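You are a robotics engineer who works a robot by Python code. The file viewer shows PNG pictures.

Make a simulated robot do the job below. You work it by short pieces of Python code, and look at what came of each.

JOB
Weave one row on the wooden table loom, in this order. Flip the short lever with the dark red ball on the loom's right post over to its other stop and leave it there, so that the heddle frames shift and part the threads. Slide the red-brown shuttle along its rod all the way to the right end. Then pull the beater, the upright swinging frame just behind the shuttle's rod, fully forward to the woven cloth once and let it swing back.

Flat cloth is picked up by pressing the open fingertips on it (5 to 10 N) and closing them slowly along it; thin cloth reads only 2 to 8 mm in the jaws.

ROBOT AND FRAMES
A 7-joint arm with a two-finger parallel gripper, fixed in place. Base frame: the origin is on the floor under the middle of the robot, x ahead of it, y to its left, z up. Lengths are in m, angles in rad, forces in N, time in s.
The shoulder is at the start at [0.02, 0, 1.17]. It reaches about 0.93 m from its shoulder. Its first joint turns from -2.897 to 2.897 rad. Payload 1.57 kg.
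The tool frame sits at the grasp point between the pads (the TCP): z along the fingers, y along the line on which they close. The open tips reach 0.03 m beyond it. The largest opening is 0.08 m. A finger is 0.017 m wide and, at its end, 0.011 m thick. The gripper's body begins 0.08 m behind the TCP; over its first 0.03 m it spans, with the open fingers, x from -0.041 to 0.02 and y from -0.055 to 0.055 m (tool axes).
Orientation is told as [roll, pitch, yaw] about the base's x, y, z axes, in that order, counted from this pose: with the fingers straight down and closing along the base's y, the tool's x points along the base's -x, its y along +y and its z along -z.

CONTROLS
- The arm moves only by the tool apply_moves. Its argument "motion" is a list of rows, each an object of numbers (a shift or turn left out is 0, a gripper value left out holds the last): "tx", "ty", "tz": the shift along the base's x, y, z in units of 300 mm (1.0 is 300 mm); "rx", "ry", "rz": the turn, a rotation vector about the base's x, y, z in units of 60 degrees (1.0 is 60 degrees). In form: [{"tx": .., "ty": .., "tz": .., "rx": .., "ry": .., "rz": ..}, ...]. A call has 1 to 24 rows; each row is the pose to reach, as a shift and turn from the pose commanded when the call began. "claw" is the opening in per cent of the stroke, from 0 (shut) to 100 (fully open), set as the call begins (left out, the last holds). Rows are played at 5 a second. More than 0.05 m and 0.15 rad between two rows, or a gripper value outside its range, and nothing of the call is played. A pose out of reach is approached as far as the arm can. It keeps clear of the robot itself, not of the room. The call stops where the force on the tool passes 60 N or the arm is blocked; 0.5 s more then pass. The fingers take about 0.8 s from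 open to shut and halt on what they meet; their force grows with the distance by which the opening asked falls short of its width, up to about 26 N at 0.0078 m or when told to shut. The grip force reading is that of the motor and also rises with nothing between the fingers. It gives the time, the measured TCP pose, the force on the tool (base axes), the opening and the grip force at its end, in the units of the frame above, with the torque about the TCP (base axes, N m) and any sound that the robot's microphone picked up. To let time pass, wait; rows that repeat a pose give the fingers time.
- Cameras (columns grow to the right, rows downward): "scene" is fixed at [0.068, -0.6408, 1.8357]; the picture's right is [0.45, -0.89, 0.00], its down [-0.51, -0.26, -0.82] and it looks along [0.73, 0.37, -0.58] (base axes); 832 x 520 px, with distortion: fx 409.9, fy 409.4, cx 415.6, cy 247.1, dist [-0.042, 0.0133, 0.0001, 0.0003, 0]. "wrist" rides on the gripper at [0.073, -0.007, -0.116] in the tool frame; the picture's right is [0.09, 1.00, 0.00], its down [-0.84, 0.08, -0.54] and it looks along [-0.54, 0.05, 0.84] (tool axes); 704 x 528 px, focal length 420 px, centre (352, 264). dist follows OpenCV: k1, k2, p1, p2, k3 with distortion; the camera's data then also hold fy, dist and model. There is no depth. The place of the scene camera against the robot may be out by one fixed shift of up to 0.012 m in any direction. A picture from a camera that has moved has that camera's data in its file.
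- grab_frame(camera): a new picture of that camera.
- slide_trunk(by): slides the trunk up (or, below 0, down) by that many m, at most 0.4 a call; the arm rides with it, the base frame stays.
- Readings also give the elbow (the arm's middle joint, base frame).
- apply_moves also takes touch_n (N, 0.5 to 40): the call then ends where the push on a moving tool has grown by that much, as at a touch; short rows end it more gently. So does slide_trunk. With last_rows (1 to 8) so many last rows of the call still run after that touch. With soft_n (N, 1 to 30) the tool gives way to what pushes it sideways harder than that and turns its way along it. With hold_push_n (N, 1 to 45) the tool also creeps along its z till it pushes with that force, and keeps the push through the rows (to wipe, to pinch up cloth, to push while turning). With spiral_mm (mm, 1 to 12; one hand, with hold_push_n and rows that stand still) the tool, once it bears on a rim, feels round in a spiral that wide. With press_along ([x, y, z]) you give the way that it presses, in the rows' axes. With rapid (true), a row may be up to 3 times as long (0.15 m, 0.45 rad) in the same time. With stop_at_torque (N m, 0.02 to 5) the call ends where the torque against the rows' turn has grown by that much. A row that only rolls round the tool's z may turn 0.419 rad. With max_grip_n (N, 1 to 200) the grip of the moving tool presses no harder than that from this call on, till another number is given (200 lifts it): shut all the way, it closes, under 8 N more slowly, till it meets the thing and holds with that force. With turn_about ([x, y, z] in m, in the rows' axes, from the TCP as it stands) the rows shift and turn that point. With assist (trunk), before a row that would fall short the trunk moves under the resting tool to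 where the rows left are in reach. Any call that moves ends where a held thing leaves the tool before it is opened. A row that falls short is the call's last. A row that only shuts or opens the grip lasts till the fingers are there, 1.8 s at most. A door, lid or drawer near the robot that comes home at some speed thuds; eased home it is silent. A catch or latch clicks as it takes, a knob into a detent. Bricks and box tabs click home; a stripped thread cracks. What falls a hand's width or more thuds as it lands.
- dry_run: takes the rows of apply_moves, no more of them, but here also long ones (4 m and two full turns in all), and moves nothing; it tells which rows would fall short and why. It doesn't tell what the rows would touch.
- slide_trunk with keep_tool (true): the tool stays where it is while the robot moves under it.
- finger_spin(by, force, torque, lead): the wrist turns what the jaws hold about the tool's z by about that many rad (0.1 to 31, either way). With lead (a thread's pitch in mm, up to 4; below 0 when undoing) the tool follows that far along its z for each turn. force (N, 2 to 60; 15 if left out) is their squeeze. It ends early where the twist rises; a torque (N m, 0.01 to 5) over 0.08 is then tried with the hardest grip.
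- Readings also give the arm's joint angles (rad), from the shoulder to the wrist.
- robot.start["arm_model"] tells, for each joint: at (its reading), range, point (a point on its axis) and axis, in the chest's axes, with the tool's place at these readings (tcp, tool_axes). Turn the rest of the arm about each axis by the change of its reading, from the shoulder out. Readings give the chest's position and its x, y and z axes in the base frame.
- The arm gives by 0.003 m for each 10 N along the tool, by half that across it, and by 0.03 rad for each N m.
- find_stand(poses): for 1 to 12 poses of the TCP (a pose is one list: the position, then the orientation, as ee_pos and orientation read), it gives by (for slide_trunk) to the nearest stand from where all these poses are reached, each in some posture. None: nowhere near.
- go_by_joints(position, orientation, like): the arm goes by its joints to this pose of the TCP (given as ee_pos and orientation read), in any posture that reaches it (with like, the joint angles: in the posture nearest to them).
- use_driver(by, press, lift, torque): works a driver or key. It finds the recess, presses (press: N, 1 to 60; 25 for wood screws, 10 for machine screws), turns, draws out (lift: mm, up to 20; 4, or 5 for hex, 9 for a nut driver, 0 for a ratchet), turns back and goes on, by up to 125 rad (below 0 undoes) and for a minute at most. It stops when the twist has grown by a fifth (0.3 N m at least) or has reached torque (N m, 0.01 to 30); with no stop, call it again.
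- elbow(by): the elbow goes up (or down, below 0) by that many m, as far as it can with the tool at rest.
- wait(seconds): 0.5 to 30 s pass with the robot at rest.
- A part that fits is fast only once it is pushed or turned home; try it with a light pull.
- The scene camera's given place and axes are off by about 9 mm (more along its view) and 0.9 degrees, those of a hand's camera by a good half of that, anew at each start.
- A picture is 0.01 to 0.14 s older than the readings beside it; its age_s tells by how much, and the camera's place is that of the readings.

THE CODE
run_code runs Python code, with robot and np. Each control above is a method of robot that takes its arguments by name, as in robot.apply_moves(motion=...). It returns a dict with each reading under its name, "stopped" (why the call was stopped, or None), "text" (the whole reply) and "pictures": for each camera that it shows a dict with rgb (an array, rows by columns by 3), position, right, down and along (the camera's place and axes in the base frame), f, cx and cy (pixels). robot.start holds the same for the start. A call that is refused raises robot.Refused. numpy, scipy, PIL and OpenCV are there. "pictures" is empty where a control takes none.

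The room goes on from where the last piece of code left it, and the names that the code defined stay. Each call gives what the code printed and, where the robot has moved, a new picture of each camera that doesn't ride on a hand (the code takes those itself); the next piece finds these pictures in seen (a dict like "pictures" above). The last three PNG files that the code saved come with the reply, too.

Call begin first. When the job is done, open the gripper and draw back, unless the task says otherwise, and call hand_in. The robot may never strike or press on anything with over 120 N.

Request:
begin()

```text
The code runs in /workdir/runs/start0.
clock: 0.0
ee_pos: [0.3881, 0.2181, 1.4286]
orientation: [0.0, -0.001, 0.0]
wrist_force: [0.2, 0.0, -1.4]
moment: [0.0, -0.01, 0.01]
grip_width: 0.0797
finger_force: 0.1
joint angles: [-0.478, 0.234, 0.077, 1.009, -0.019, 1.899, 0.548]
elbow: [0.1234, 0.0534, 1.5125]
trunk travel left (down, up): [-0.35, 0.13]
chest position: [-0.0003, -0.0001, 1.1693]
chest axes: [[1.0, 0.0, 0.0], [0.0, 1.0, 0.0], [0.0, 0.0, 1.0]]
at 0 s; pictures: scene
```

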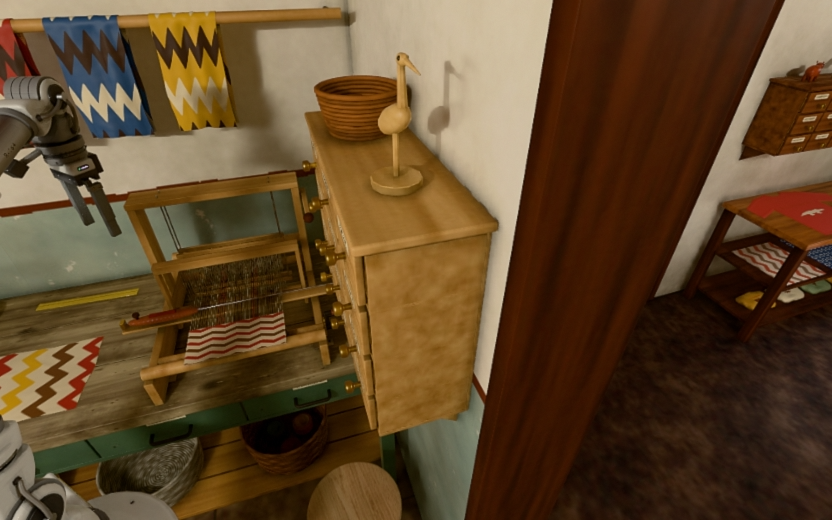

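```python
from PIL import Image
import numpy as np, cv2
print(robot.start.keys())
print(robot.start["arm_model"])
s=robot.start['pictures']['scene']
print({k:v for k,v in s.items() if k!='rgb'})
im=Image.fromarray(s['rgb']).crop((100,150,380,420)).resize((1120,1080),Image.LANCZOS); im.save('sc.png')
r=robot.grab_frame(camera='wrist')
w=r['pictures']['wrist']
print({k:v for k,v in w.items() if k!='rgb'})
Image.fromarray(w['rgb']).save('w.png')
```

```text
dict_keys(['stopped', 'text', 'clock', 'ee_pos', 'orientation', 'wrist_force', 'moment', 'grip_width', 'finger_force', 'joint angles', 'elbow', 'trunk travel left (down, up)', 'chest position', 'chest axes', 'pictures', 'arm_model'])
{'at': [-0.47909, 0.2344, 0.07714, 1.00793, -0.01885, 1.89979, 0.54803], 'range': [[-2.86234, 2.86234], [-1.46608, 2.05949], [-2.56563, 2.56563], [0.03491, 2.56563], [-2.86234, 2.86234], [-2.00713, 2.00713], [-3.00197, 3.00197]], 'point': [[0.02, 0.0, -0.14], [0.02, 0.0, 0.0], [0.0423, 0.0116, 0.105], [0.1224, 0.0562, 0.3422], [0.2012, 0.1035, 0.4097], [0.388, 0.2175, 0.4844], [0.388, 0.2175, 0.4144]], 'axis': [[0.0, 0.0, -1.0], [-0.4609, 0.8874, 0.0], [0.2062, 0.1071, 0.9726], [-0.5261, 0.8502, 0.0179], [0.8078, 0.493, 0.3231], [-0.521, 0.8536, 0.0], [0.0, 0.0, -1.0]], 'slides': [False, False, False, False, False, False, False], 'tcp': [0.388, 0.2175, 0.2594], 'tool_axes': [[-1.0, 0.0, 0.0], [0.0, 1.0, 0.0], [0.0, 0.0, -1.0]]}
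{'position': array([ 0.068 , -0.6408,  1.8357]), 'right': array([ 0.4548, -0.8906,  0.    ]), 'down': array([-0.5137, -0.2624, -0.8169]), 'along': array([ 0.7275,  0.3715, -0.5768]), 'f': 409.9, 'cx': 415.6, 'cy': 247.1, 'fy': 409.4, 'dist': array([-0.042 ,  0.0133,  0.0001,  0.0003,  0.    ]), 'model': 'radial', 'age_s': 0.022}
{'position': array([0.3155, 0.2104, 1.5449]), 'right': array([-9.180e-02,  9.957e-01,  4.000e-04]), 'down': array([0.8375, 0.077 , 0.541 ]), 'along': array([ 0.5387,  0.0501, -0.841 ]), 'f': 419.6, 'cx': 352.0, 'cy': 264.0, 'age_s': 0.032}
at 0 s; pictures: sc.png, w.png
```

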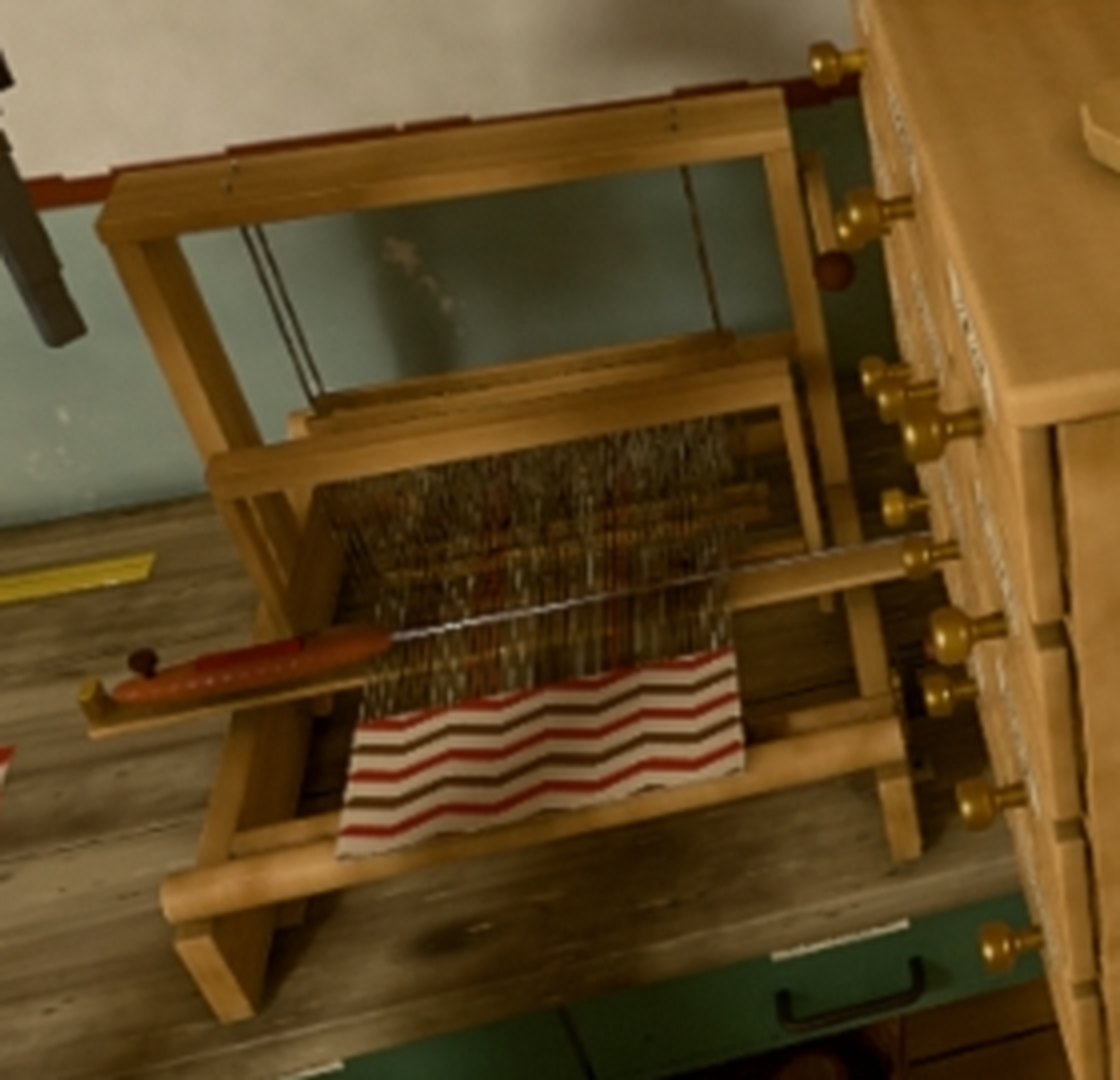

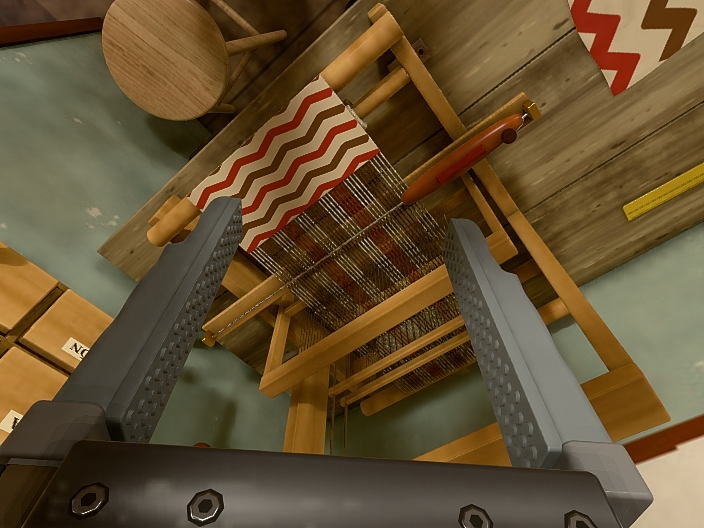

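```python
from scipy.spatial.transform import Rotation as Rot
def ray(c,u,v):
    f=c['f']; fy=c.get('fy',f)
    if 'dist' in c:
        K=np.array([[f,0,c['cx']],[0,fy,c['cy']],[0,0,1]])
        x,y=cv2.undistortPoints(np.array([[[u,v]]],float),K,np.array(c['dist']))[0,0]
    else:
        x=(u-c['cx'])/f; y=(v-c['cy'])/fy
    d=x*np.array(c['right'])+y*np.array(c['down'])+np.array(c['along'])
    return np.array(c['position']), d/np.linalg.norm(d)
def tri(*obs):
    A=np.zeros((3,3)); b=np.zeros(3); rs=[ray(*o) for o in obs]
    for p,d in rs:
        M=np.eye(3)-np.outer(d,d); A+=M; b+=M@p
    X=np.linalg.solve(A,b)
    return X,[float(np.round(np.linalg.norm(np.cross(X-p,d)),4)) for p,d in rs]
def proj(c,X):
    d=np.array(X)-c['position']; z=d@c['along']; x=d@c['right']/z; y=d@c['down']/z
    if 'dist' in c:
        k=c['dist']; r2=x*x+y*y; s=1+k[0]*r2+k[1]*r2*r2; x*=s; y*=s
    return np.array([c['cx']+c['f']*x, c['cy']+c.get('fy',c['f'])*y])
np.set_printoptions(precision=4,suppress=True)
S0=s; W0=w
sc=lambda u,v:(S0,100+u/4-0.5+0.125,150+v/4-0.5+0.125)
for n,a,b in [('knob',(143,660),(509,135)),('lblock',(92,692),(532,109)),('fellL',(355,728),(379,151)),('fellR',(735,650),(247,252)),('ball',(833,270),(202,450)),('clothL',(338,858),(320,76)),('beamL',(168,900),(392,22)),('shuttletip',(392,638),(403,202)),('topL',(100,232),(670,420)),('beaterL',(212,480),(512,243)),('beaterR',(790,380),(262,388))]:
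    print(n,*tri(sc(*a),(W0,*b)))
Image.fromarray(W0['rgb']).resize((1408,1056),Image.LANCZOS).save('w.png')
```

```text
knob [0.4329 0.4095 1.0445] [0.0053, 0.0053]
lblock [0.4048 0.4353 1.0262] [0.0054, 0.0054]
fellL [0.4761 0.2618 1.0105] [0.0056, 0.0056]
fellR [0.6523 0.0842 1.0071] [0.0007, 0.0007]
ball [0.8008 0.072  1.2419] [0.0055, 0.0055]
clothL [0.3962 0.1813 1.0055] [0.0042, 0.0042]
beamL [0.3311 0.2604 0.9925] [0.0071, 0.0071]
shuttletip [0.5412 0.3016 1.0207] [0.0038, 0.0038]
topL [0.556  0.4736 1.3232] [0.0196, 0.0196]
beaterL [0.5233 0.4075 1.1419] [0.0059, 0.0059]
beaterR [0.7953 0.1267 1.1401] [0.0006, 0.0006]
at 0 s; pictures: w.png
```

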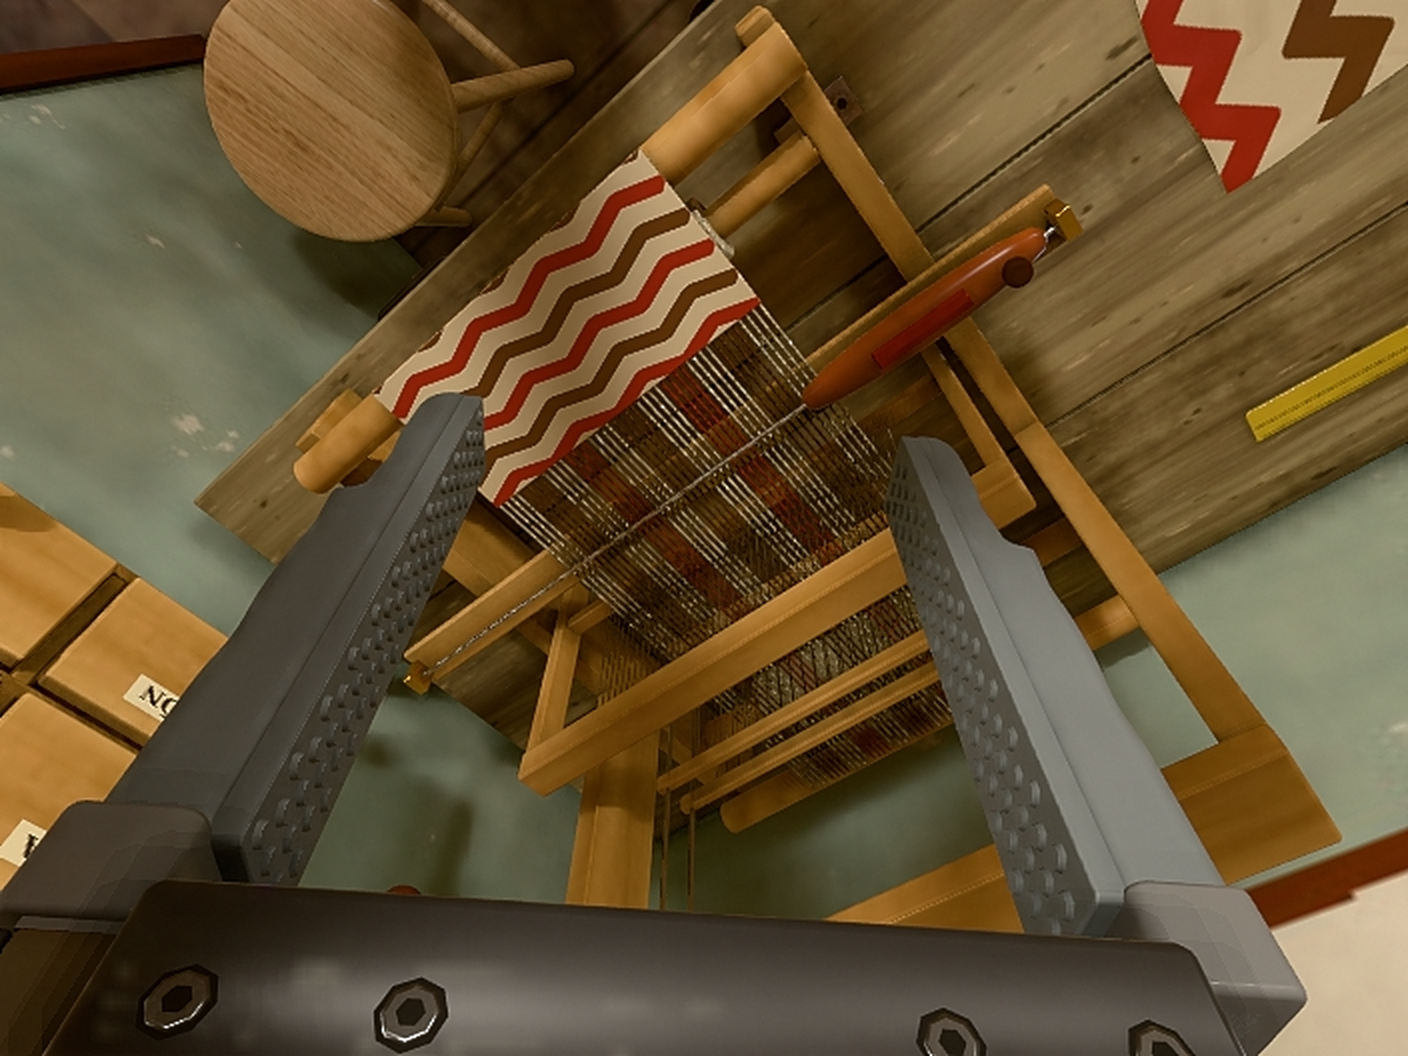

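```python
R0=np.diag([-1.,1,-1])
def Rof(o): return Rot.from_euler('xyz',o).as_matrix()@R0
def oof(R): return Rot.from_matrix(R@R0.T).as_euler('xyz')
state={'p':np.array(robot.start['ee_pos']),'R':Rof(robot.start['orientation'])}
def show(r):
    print({k:r.get(k) for k in ['stopped','clock','ee_pos','orientation','wrist_force','moment','grip_width','finger_force','joint angles','elbow','trunk travel left (down, up)']})
def sync(r):
    state['p']=np.array(r['ee_pos']); state['R']=Rof(r['orientation']); state['r']=r
def mkrows(poses):
    rows=[]
    for p,R in poses:
        d=(np.array(p)-state['p'])/0.3; rv=Rot.from_matrix(R@state['R'].T).as_rotvec()/(np.pi/3)
        rows.append(dict(tx=float(d[0]),ty=float(d[1]),tz=float(d[2]),rx=float(rv[0]),ry=float(rv[1]),rz=float(rv[2])))
    return rows
def interp(p,R,step=0.03,astep=0.1):
    p0=state['p'];Ra=state['R']; rv=Rot.from_matrix(R@Ra.T).as_rotvec()
    n=int(max(1,np.ceil(np.linalg.norm(p-p0)/step),np.ceil(np.linalg.norm(rv)/astep)))
    return [(p0+(p-p0)*i/n, Rot.from_rotvec(rv*i/n).as_matrix()@Ra) for i in range(1,n+1)]
def play(poses,verbose=True,**kw):
    r=None
    for i in range(0,len(poses),24):
        ch=poses[i:i+24]
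        r=robot.apply_moves(motion=mkrows(ch),**kw)
        state['r']=r
        err=np.linalg.norm(np.array(r['ee_pos'])-ch[-1][0])
        if r['stopped'] or err>0.01 or 'soft_n' in kw:
            sync(r); print('TEXT:',r['text']); 
            if r['stopped'] or err>0.01: return r
        else:
            state['p']=np.array(ch[-1][0]); state['R']=ch[-1][1]
    if verbose: show(r)
    return r
def goto(p=None,R=None,step=0.03,astep=0.1,**kw):
    p=state['p'] if p is None else np.array(p,float); R=state['R'] if R is None else R
    return play(interp(p,R,step,astep),**kw)
pics={}
def snap(name,scale=1.6):
    c=robot.grab_frame(camera='wrist')['pictures']['wrist']; pics[name]=c
    im=Image.fromarray(c['rgb']); im.resize((int(704*scale),int(528*scale)),Image.LANCZOS).save(name+'.png'); return c
YAW=np.radians(45)
def LM(): return Rot.from_euler('z',YAW-np.pi/2).as_matrix()   # columns: u (right), v (back), z
def B(u,v,z): return LM()@np.array([u,v,z])
def L(p): return LM().T@np.array(p)
print(L(state['p']))
goto(B(0.2,0.40,1.45),Rof([0,0,YAW]))
snap('a1',2)
goto(B(0.2,0.40,1.45),Rof([0,-0.35,0.1]))
snap('a2',2)
```

```text
[0.1202 0.4286 1.4286]
{'stopped': None, 'clock': 2.0, 'ee_pos': [0.422, 0.1408, 1.4509], 'orientation': [0.002, -0.003, 0.782], 'wrist_force': [-0.3, -0.4, 0.2], 'moment': [0.04, 0.01, 0.01], 'grip_width': 0.0797, 'finger_force': 0.1, 'joint angles': [-0.262, 0.272, 0.113, 0.885, -0.03, 1.984, -0.426], 'elbow': [0.1466, 0.039, 1.5087], 'trunk travel left (down, up)': [-0.35, 0.13]}
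{'stopped': None, 'clock': 4.1, 'ee_pos': [0.4241, 0.1415, 1.4506], 'orientation': [0.002, -0.35, 0.097], 'wrist_force': [0.0, -0.1, -0.6], 'moment': [0.01, -0.02, -0.04], 'grip_width': 0.0797, 'finger_force': 0.2, 'joint angles': [-0.311, 0.012, 0.079, 1.262, -0.099, 1.532, 0.278], 'elbow': [0.0553, 0.017, 1.53], 'trunk travel left (down, up)': [-0.35, 0.13]}
at 4 s; pictures: scene, a1.png, a2.png
```

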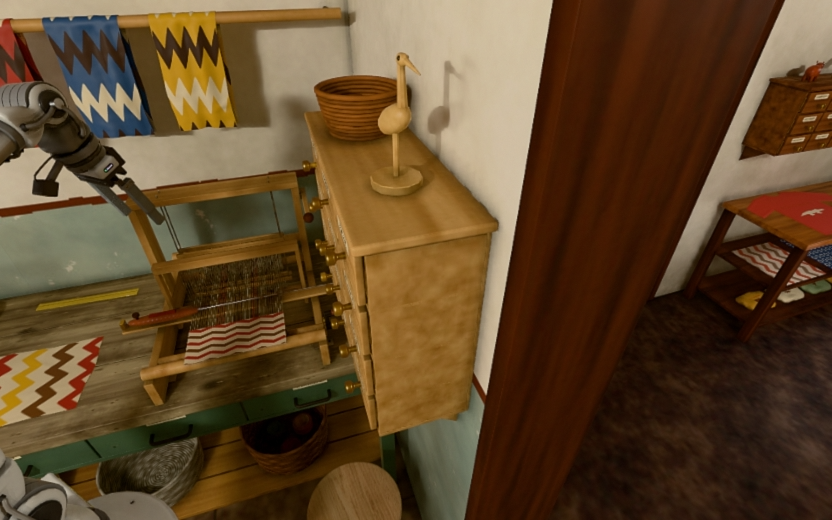

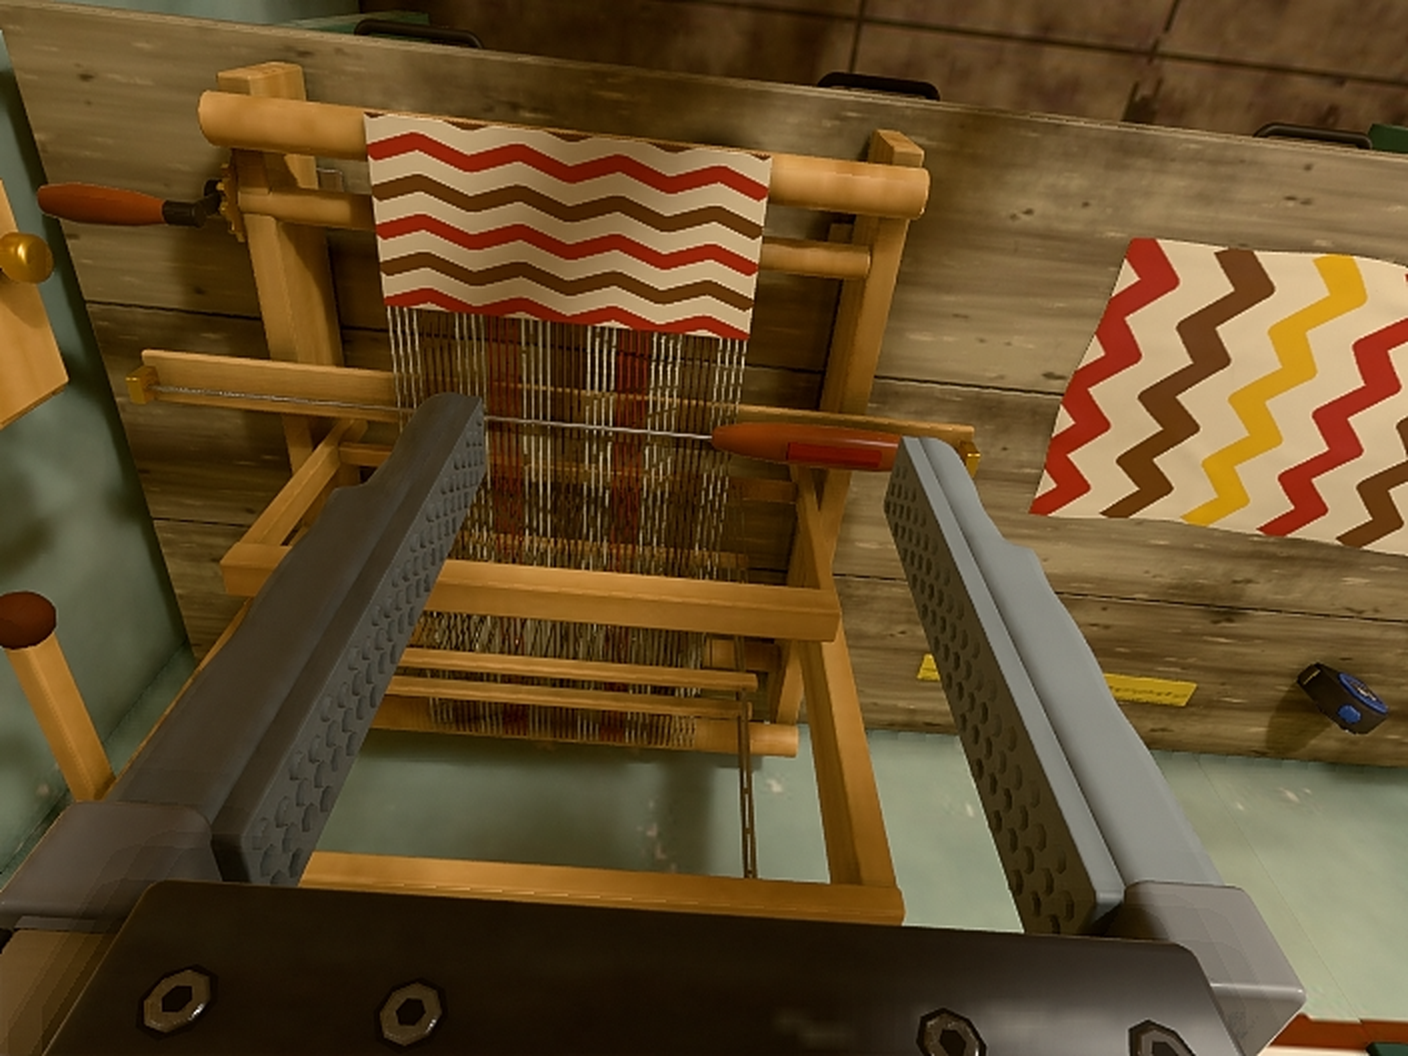

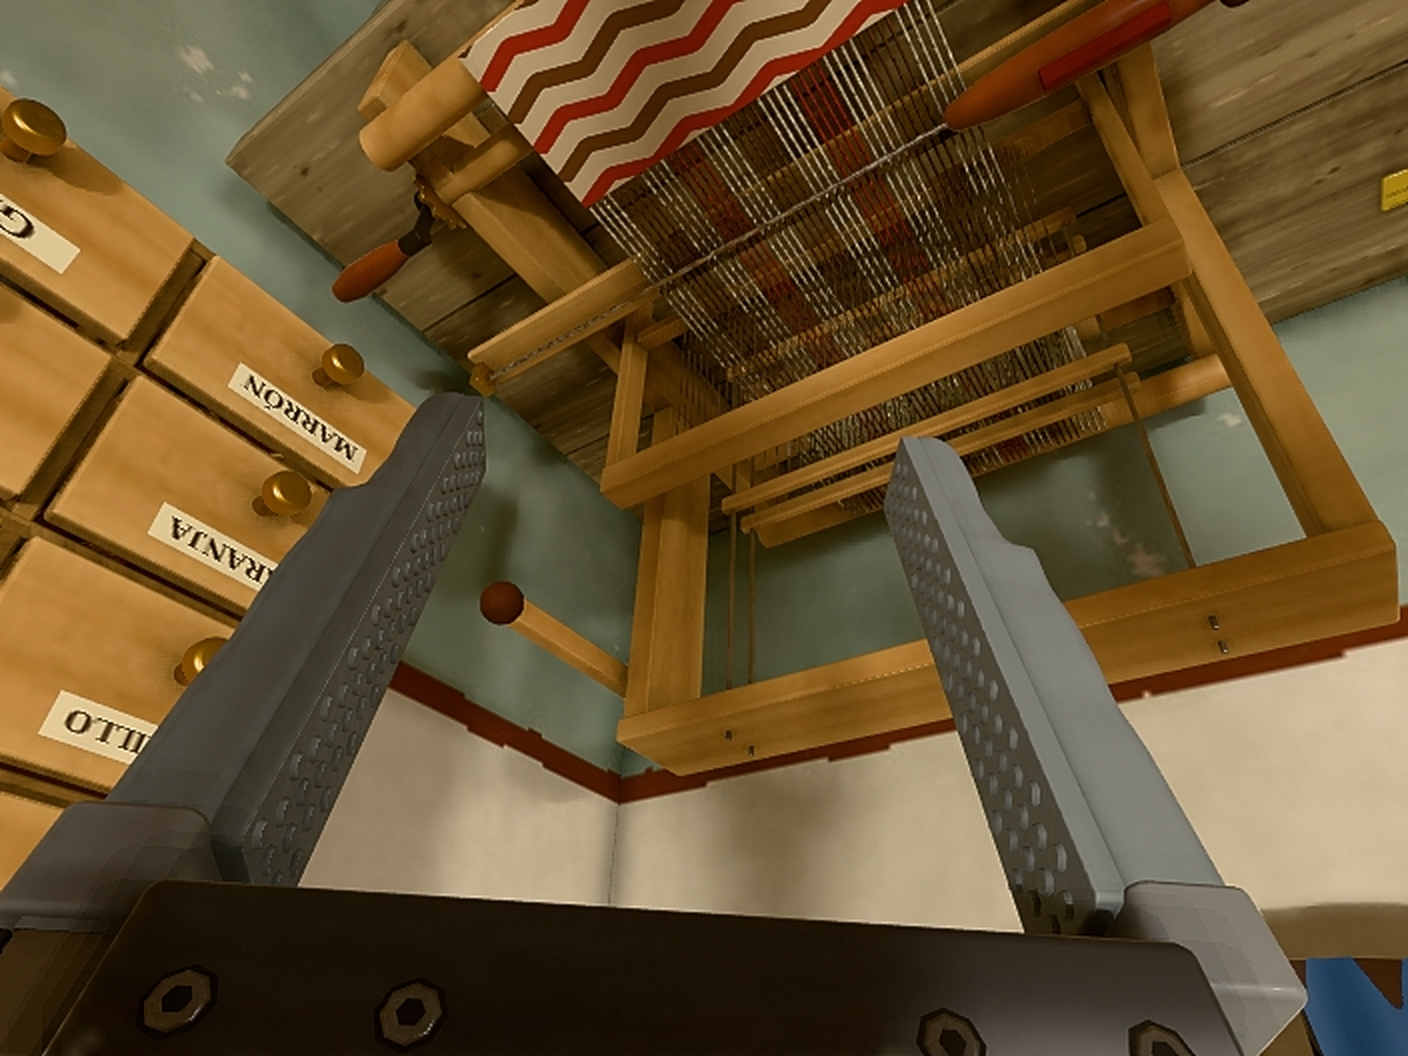

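```python
h=lambda n,u,v,s=2:(pics[n],(u+0.5)/s-0.5,(v+0.5)/s-0.5)
pics['w0']=W0
def T(name,*obs):
    X,e=tri(*obs); print(name,'base',X,'loom',L(X),e); return X
T('ball',h('a1',25,619),h('a2',502,603),sc(833,270))
T('marron knob',h('a1',25,258),h('a2',343,365))
T('marron knob',h('a1',25,258),h('a2',343,365),sc(895,508))
T('crank',h('a1',40,198),h('a2',340,290))
T('rblock',h('a1',140,386),h('a2',482,380),h('w0',417,678))
goto(B(0.36,0.42,1.45),Rof([0,-0.2,0.5]))
snap('a3',2)
goto(B(0.36,0.38,1.33),Rof([0,-0.4,0.5]))
snap('a4',2)
```

```text
ball base [0.8016 0.0716 1.2455] loom [0.5162 0.6174 1.2455] [0.0018, 0.0018, 0.0021]
marron knob base [ 0.7043 -0.0421  1.1486] loom [0.5278 0.4682 1.1486] [0.001, 0.001]
marron knob base [ 0.7042 -0.0422  1.1483] loom [0.5278 0.4682 1.1483] [0.0011, 0.0009, 0.0006]
crank base [ 0.7949 -0.1072  0.9743] loom [0.6379 0.4862 0.9743] [0.001, 0.001]
rblock base [0.8343 0.0123 1.0113] loom [0.5812 0.5987 1.0113] [0.0031, 0.0004, 0.0027]
{'stopped': None, 'clock': 6.0, 'ee_pos': [0.5507, 0.0427, 1.4495], 'orientation': [-0.006, -0.203, 0.504], 'wrist_force': [-0.1, 1.0, 0.1], 'moment': [-0.01, 0.04, -0.01], 'grip_width': 0.0797, 'finger_force': 0.0, 'joint angles': [-0.042, 0.592, 0.014, 0.379, 0.084, 1.986, -0.41], 'elbow': [0.2462, 0.0097, 1.4513], 'trunk travel left (down, up)': [-0.35, 0.13]}
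{'stopped': None, 'clock': 7.5, 'ee_pos': [0.5222, 0.0148, 1.3279], 'orientation': [0.001, -0.395, 0.502], 'wrist_force': [0.4, 0.4, -0.3], 'moment': [-0.01, 0.02, 0.03], 'grip_width': 0.0797, 'finger_force': 0.0, 'joint angles': [0.154, 0.145, 0.103, 1.484, 0.208, 1.18, -0.606], 'elbow': [0.1049, -0.0103, 1.5229], 'trunk travel left (down, up)': [-0.35, 0.13]}
at 8 s; pictures: scene, a3.png, a4.png
```

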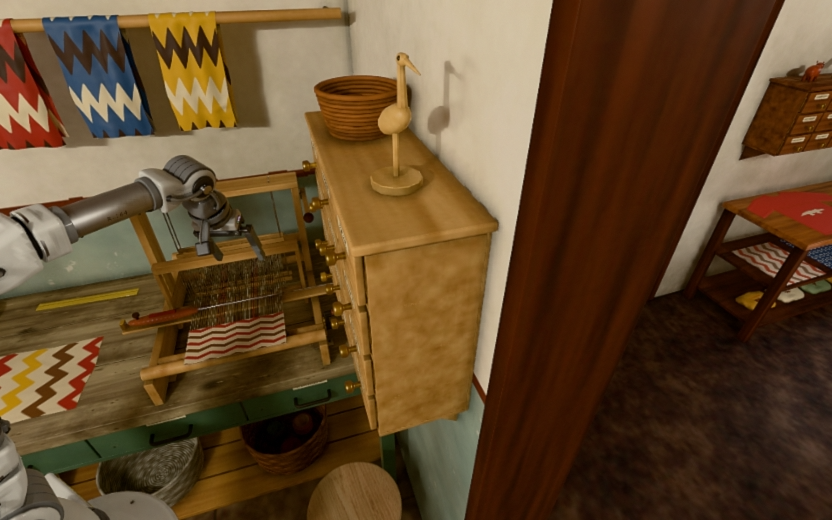

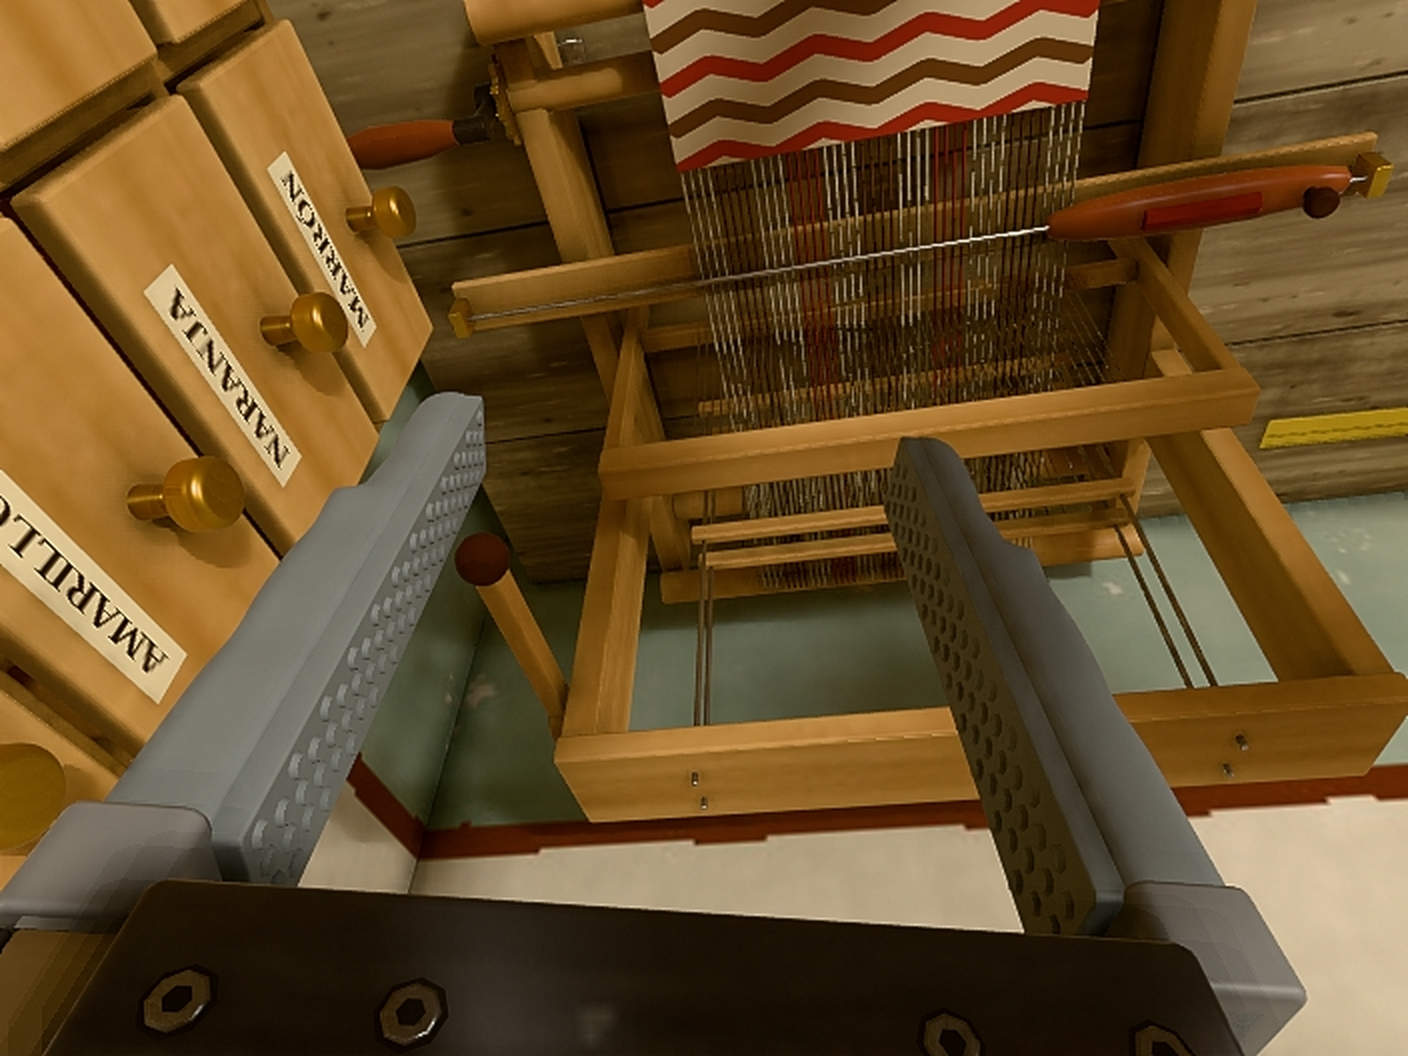

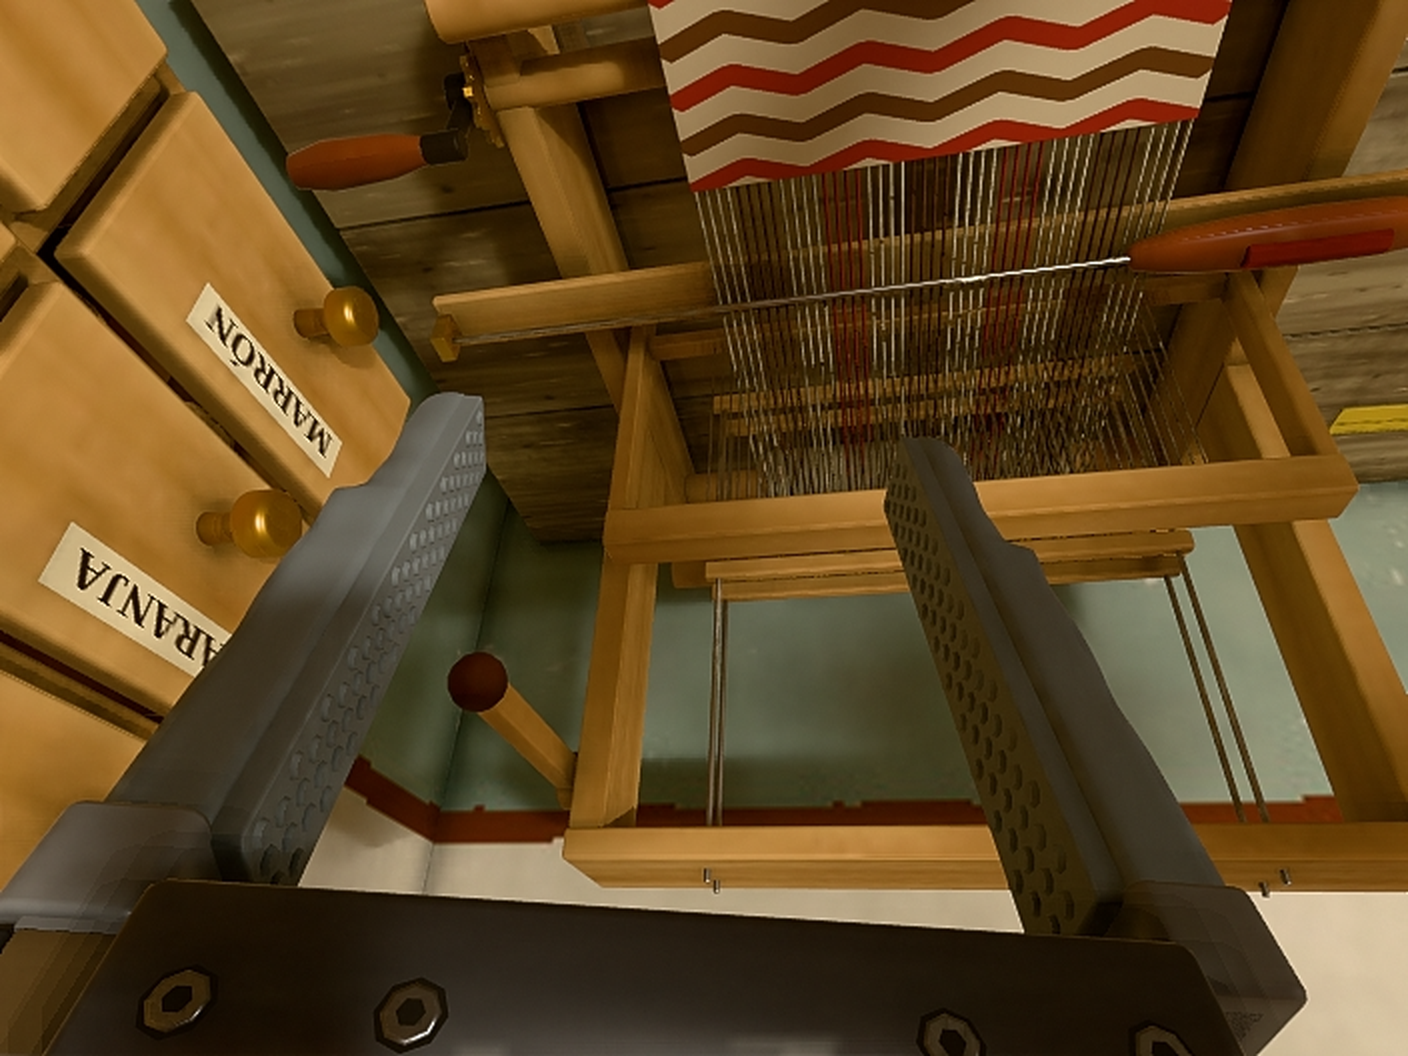

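```python
ball=T('ball',h('a1',25,619),h('a2',502,603),h('a3',483,559),h('a4',478,681))
T('marron knob',h('a1',25,258),h('a2',343,365),h('a3',394,211),h('a4',350,316))
T('naranja knob',h('a2',286,493),h('a3',320,322),h('a4',266,524))
T('amarillo knob',h('a2',208,660),h('a3',205,494))
T('cab corner low far',h('a1',67,381),h('a3',432,325),h('a4',409,402))
T('rblock',h('a1',140,386),h('a2',482,380),h('w0',417,678),h('a3',460,318),h('a4',445,339))
T('lblock',h('w0',1063,220),h('a3',1374,174))
knob=T('knob',h('w0',1017,271),h('a3',1321,202))
T('sh tip',h('w0',804,404),h('a1',713,437),h('a2',945,125),h('a3',1048,229),h('a4',1130,259))
T('sh tail',h('w0',1045,235),h('a3',1350,179))
T('fellL',h('w0',759,301),h('a1',749,339),h('a3',1088,100),h('a4',1198,117))
T('fellR',h('w0',496,506),h('a1',386,305),h('a2',587,209),h('a3',679,171),h('a4',692,191))
T('beater top front R',h('a1',222,563),h('a2',602,488),h('a3',599,468),h('a4',605,540))
T('beater top back R',h('a1',225,592),h('a2',620,508),h('a3',603,498),h('a4',607,562))
T('beater top front L',h('a1',839,610),h('a2',1183,243),h('a3',1259,388),h('a4',1357,487))
T('beater top back L',h('a1',834,640),h('a2',1190,274),h('a3',1251,423),h('a4',1338,518))
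T('castle top front R',h('a2',617,738),h('a3',555,760),h('a4',563,855))
T('castle top back R',h('a2',680,775),h('a3',590,822),h('a4',603,886))
T('castle bot front R',h('a2',619,719),h('a3',557,738),h('a4',567,828))
T('lever root',h('a3',556,712),h('a4',570,780),h('a1',100,795))
def crop(n,box,s=5,name=None):
    c=pics[n] if isinstance(n,str) else n
    im=Image.fromarray(c['rgb']).crop(box); im=im.resize((im.width*s,im.height*s),Image.BICUBIC); im.save((name or 'crop_'+n)+'.png')
crop('a3',(210,250,330,400),6); crop('a4',(210,310,330,440),6); crop(seen['scene'],(280,165,340,245),10,'cs')
```

```text
ball base [0.811  0.0702 1.2385] loom [0.5238 0.6231 1.2385] [0.0027, 0.0013, 0.0008, 0.0008]
marron knob base [ 0.7076 -0.0438  1.1451] loom [0.5313 0.4694 1.1451] [0.0014, 0.0007, 0.0005, 0.0008]
naranja knob base [ 0.7059 -0.0442  1.2505] loom [0.5304 0.4679 1.2505] [0.0009, 0.0005, 0.0004]
amarillo knob base [ 0.7045 -0.0449  1.3539] loom [0.5299 0.4664 1.3539] [0.0016, 0.0016]
cab corner low far base [ 0.7803 -0.0034  1.1154] loom [0.5542 0.5493 1.1154] [0.0017, 0.0019, 0.0009]
rblock base [0.837  0.0116 1.0091] loom [0.5836 0.6001 1.0091] [0.0027, 0.0007, 0.0032, 0.001, 0.0011]
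lblock base [0.4147 0.4407 1.0111] loom [-0.0183  0.6049  1.0111] [0.001, 0.001]
knob base [0.4432 0.4142 1.0312] loom [0.0205 0.6063 1.0312] [0.0016, 0.0016]
sh tip base [0.5504 0.3026 1.014 ] loom [0.1752 0.6032 1.014 ] [0.0027, 0.0018, 0.0002, 0.0021, 0.0009]
sh tail base [0.4246 0.433  1.0096] loom [-0.0059  0.6065  1.0096] [0.0009, 0.0009]
fellL base [0.4853 0.2637 1.0047] loom [0.1567 0.5296 1.0047] [0.0031, 0.0013, 0.002, 0.0011]
fellR base [0.6604 0.0861 1.0032] loom [0.4061 0.5279 1.0032] [0.0038, 0.0018, 0.0011, 0.0009, 0.0014]
beater top front R base [0.8031 0.1244 1.1362] loom [0.4799 0.6559 1.1362] [0.002, 0.0012, 0.0022, 0.0013]
beater top back R base [0.827  0.1396 1.1331] loom [0.4861 0.6835 1.1331] [0.0014, 0.0007, 0.0015, 0.0021]
beater top front L base [0.5279 0.405  1.1389] loom [0.0869 0.6597 1.1389] [0.0015, 0.0015, 0.0011, 0.001]
beater top back L base [0.5442 0.4208 1.1415] loom [0.0872 0.6824 1.1415] [0.0013, 0.0007, 0.0006, 0.0018]
castle top front R base [0.8833 0.1588 1.2942] loom [0.5123 0.7369 1.2942] [0.0003, 0.0003, 0.0003]
castle top back R base [0.9386 0.213  1.2947] loom [0.5131 0.8143 1.2947] [0.0003, 0.0012, 0.001]
castle bot front R base [0.8843 0.1589 1.2792] loom [0.5129 0.7377 1.2792] [0.0002, 0.001, 0.0009]
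lever root base [0.9034 0.1648 1.2448] loom [0.5223 0.7553 1.2448] [0.0046, 0.0017, 0.0045]
at 8 s; pictures: crop_a3.png, crop_a4.png, cs.png
```

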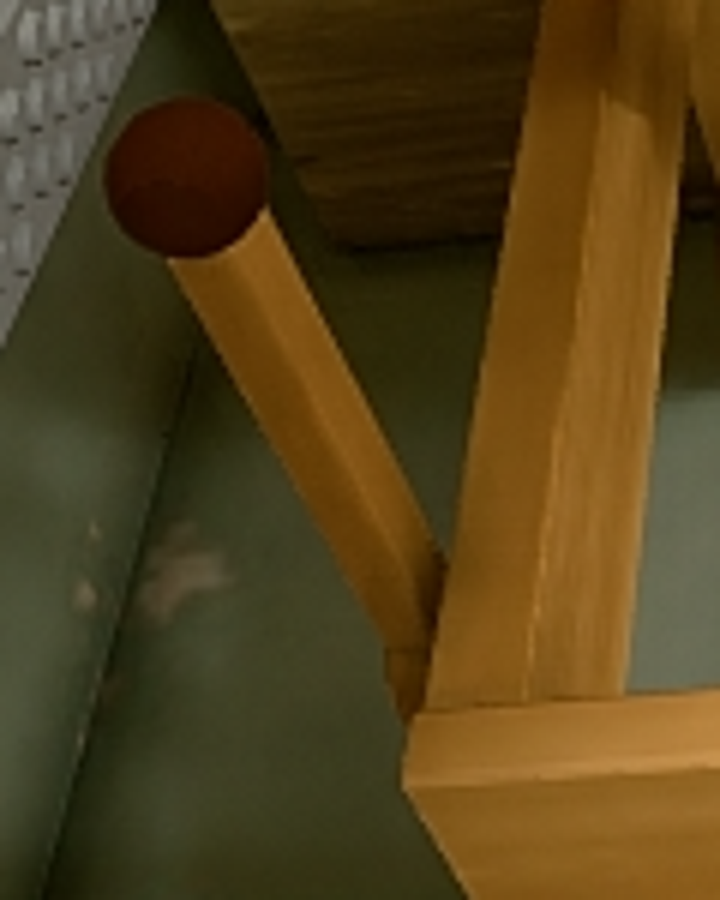

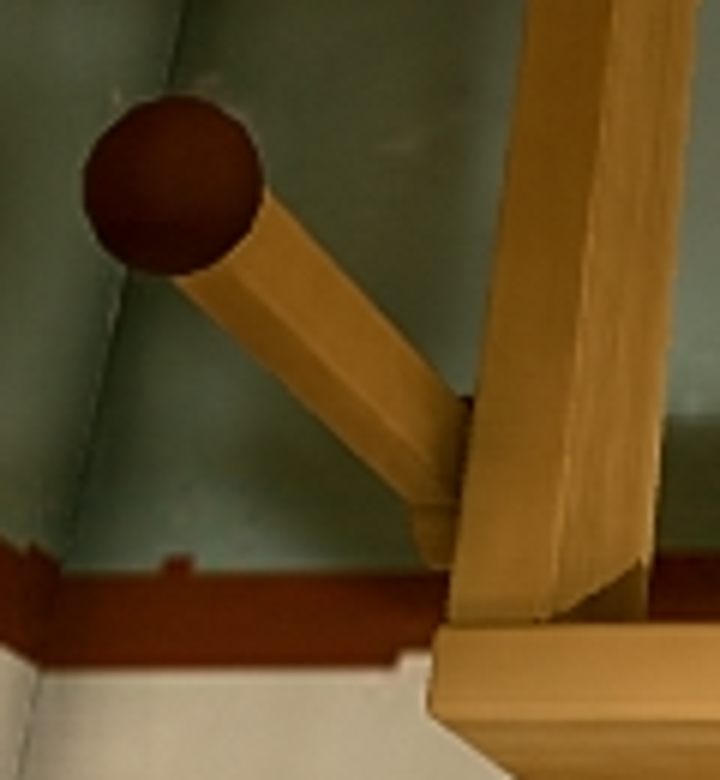

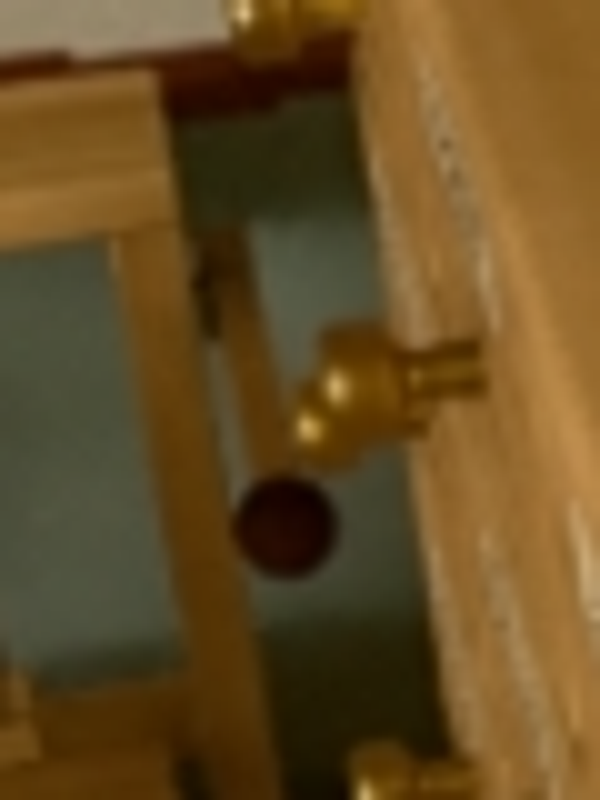

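```python
def onplane(obs,axis,val):
    p,d=ray(*obs); p=L(p); d=L(d); t=(val-p[axis])/d[axis]; return p+t*d
print('boss',onplane((seen['scene'],280+20.8-.5,165+29.7-.5),0,0.512), 'ball in scene',onplane((seen['scene'],280+28.5-.5,165+52.6-.5),0,0.5238))
print('end a4',onplane((pics['a4'],210+432/6-.5,310+565/6-.5),0,0.519),'a3',onplane((pics['a3'],210+408/6-.5,250+718/6-.5),0,0.519))
Rl=Rof([0,-0.85,0.1])
pre=ball-0.11*Rl[:,2]+np.array([0,0,0.01])
print(L(pre))
d=robot.dry_run(motion=mkrows([(pre,Rl),(ball,Rl),(B(0.524,0.67,1.13),Rl)]))
print(d['text'])
goto(pre,Rl,step=0.02)
snap('b1',2)
```

```text
boss [0.512  1.2654 0.9949] ball in scene [0.5238 1.0221 1.015 ]
end a4 [0.519  0.7463 1.2653] a3 [0.519  0.7474 1.2734]
[0.4715 0.5591 1.3211]
every row is in reach
{'stopped': None, 'clock': 10.3, 'ee_pos': [0.7295, 0.0633, 1.3201], 'orientation': [-0.003, -0.844, 0.106], 'wrist_force': [0.0, 0.4, -0.1], 'moment': [0.01, 0.0, -0.01], 'grip_width': 0.0797, 'finger_force': 0.0, 'joint angles': [-0.093, 0.499, -0.012, 1.171, 0.033, 0.625, -0.038], 'elbow': [0.2242, 0.0182, 1.471], 'trunk travel left (down, up)': [-0.35, 0.13]}
at 10 s; pictures: scene, b1.png
```

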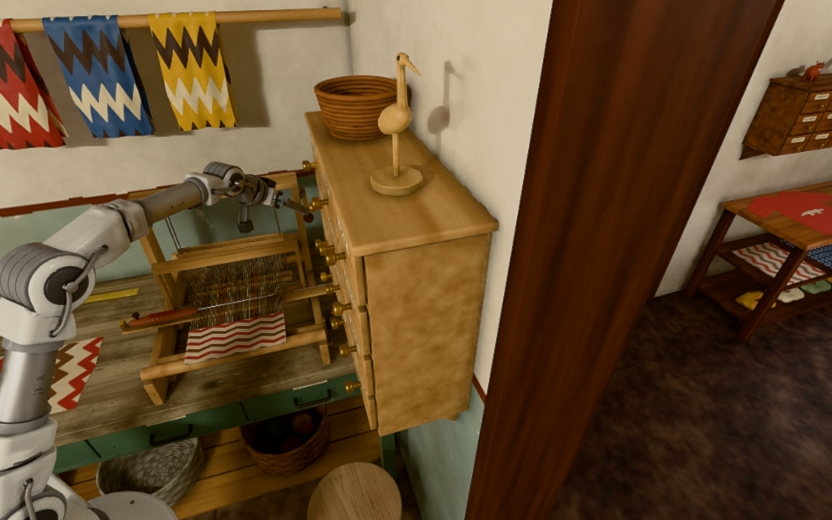

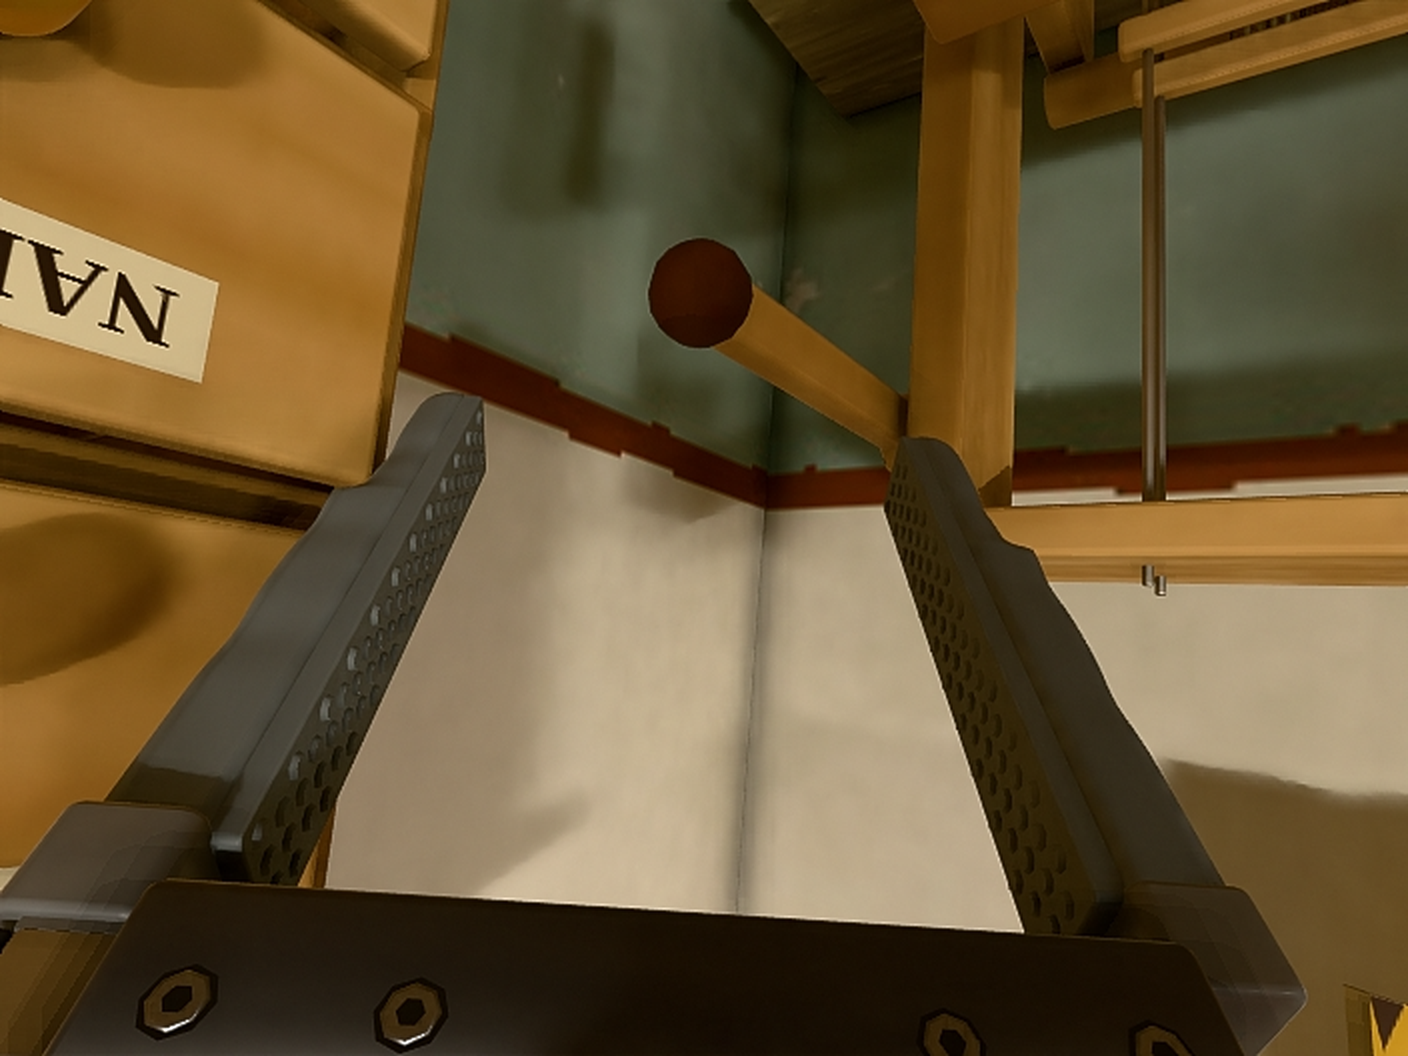

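```python
ball=T('ball',h('a1',25,619),h('a2',502,603),h('a3',483,559),h('a4',478,681),h('b1',700,292))
ball=T('ball',h('a3',483,559),h('a4',478,681),h('b1',700,292))
print('dia',np.linalg.norm(ball-pics['b1']['position'])*52/419.6)
u0=L(ball)[0]
for q in [('b1',738,316),('b1',820,372),('b1',893,424),('a4',497,705),('a4',566,770),('a3',496,580),('a3',555,700),('a2',520,615),('a2',625,680)]:
    print(q,onplane(h(*q),0,u0))
T('cab corner',h('a1',67,381),h('a3',432,325),h('a4',409,402))
print('cab edge',onplane(h('b1',420,105),0,0.554),onplane(h('b1',370,485),0,0.554))
```

```text
ball base [0.8075 0.07   1.242 ] loom [0.5215 0.6205 1.242 ] [0.0033, 0.0012, 0.0014, 0.0018, 0.0043]
ball base [0.8062 0.0689 1.2439] loom [0.5214 0.6188 1.2439] [0.001, 0.0025, 0.0034]
dia 0.029016718456154944
('b1', 738, 316) [0.5214 0.6396 1.2461]
('b1', 820, 372) [0.5214 0.6898 1.2464]
('b1', 893, 424) [0.5214 0.751  1.2475]
('a4', 497, 705) [0.5214 0.6421 1.2438]
('a4', 566, 770) [0.5214 0.7484 1.2418]
('a3', 496, 580) [0.5214 0.636  1.2423]
('a3', 555, 700) [0.5214 0.7419 1.2488]
('a2', 520, 615) [0.5214 0.6366 1.2417]
('a2', 625, 680) [0.5214 0.7497 1.2405]
cab corner base [ 0.7803 -0.0034  1.1154] loom [0.5542 0.5493 1.1154] [0.0017, 0.0019, 0.0009]
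cab edge [0.554  0.5524 1.2224] [0.554  0.5528 1.3121]
at 10 s; pictures: none, as the robot has not moved
```

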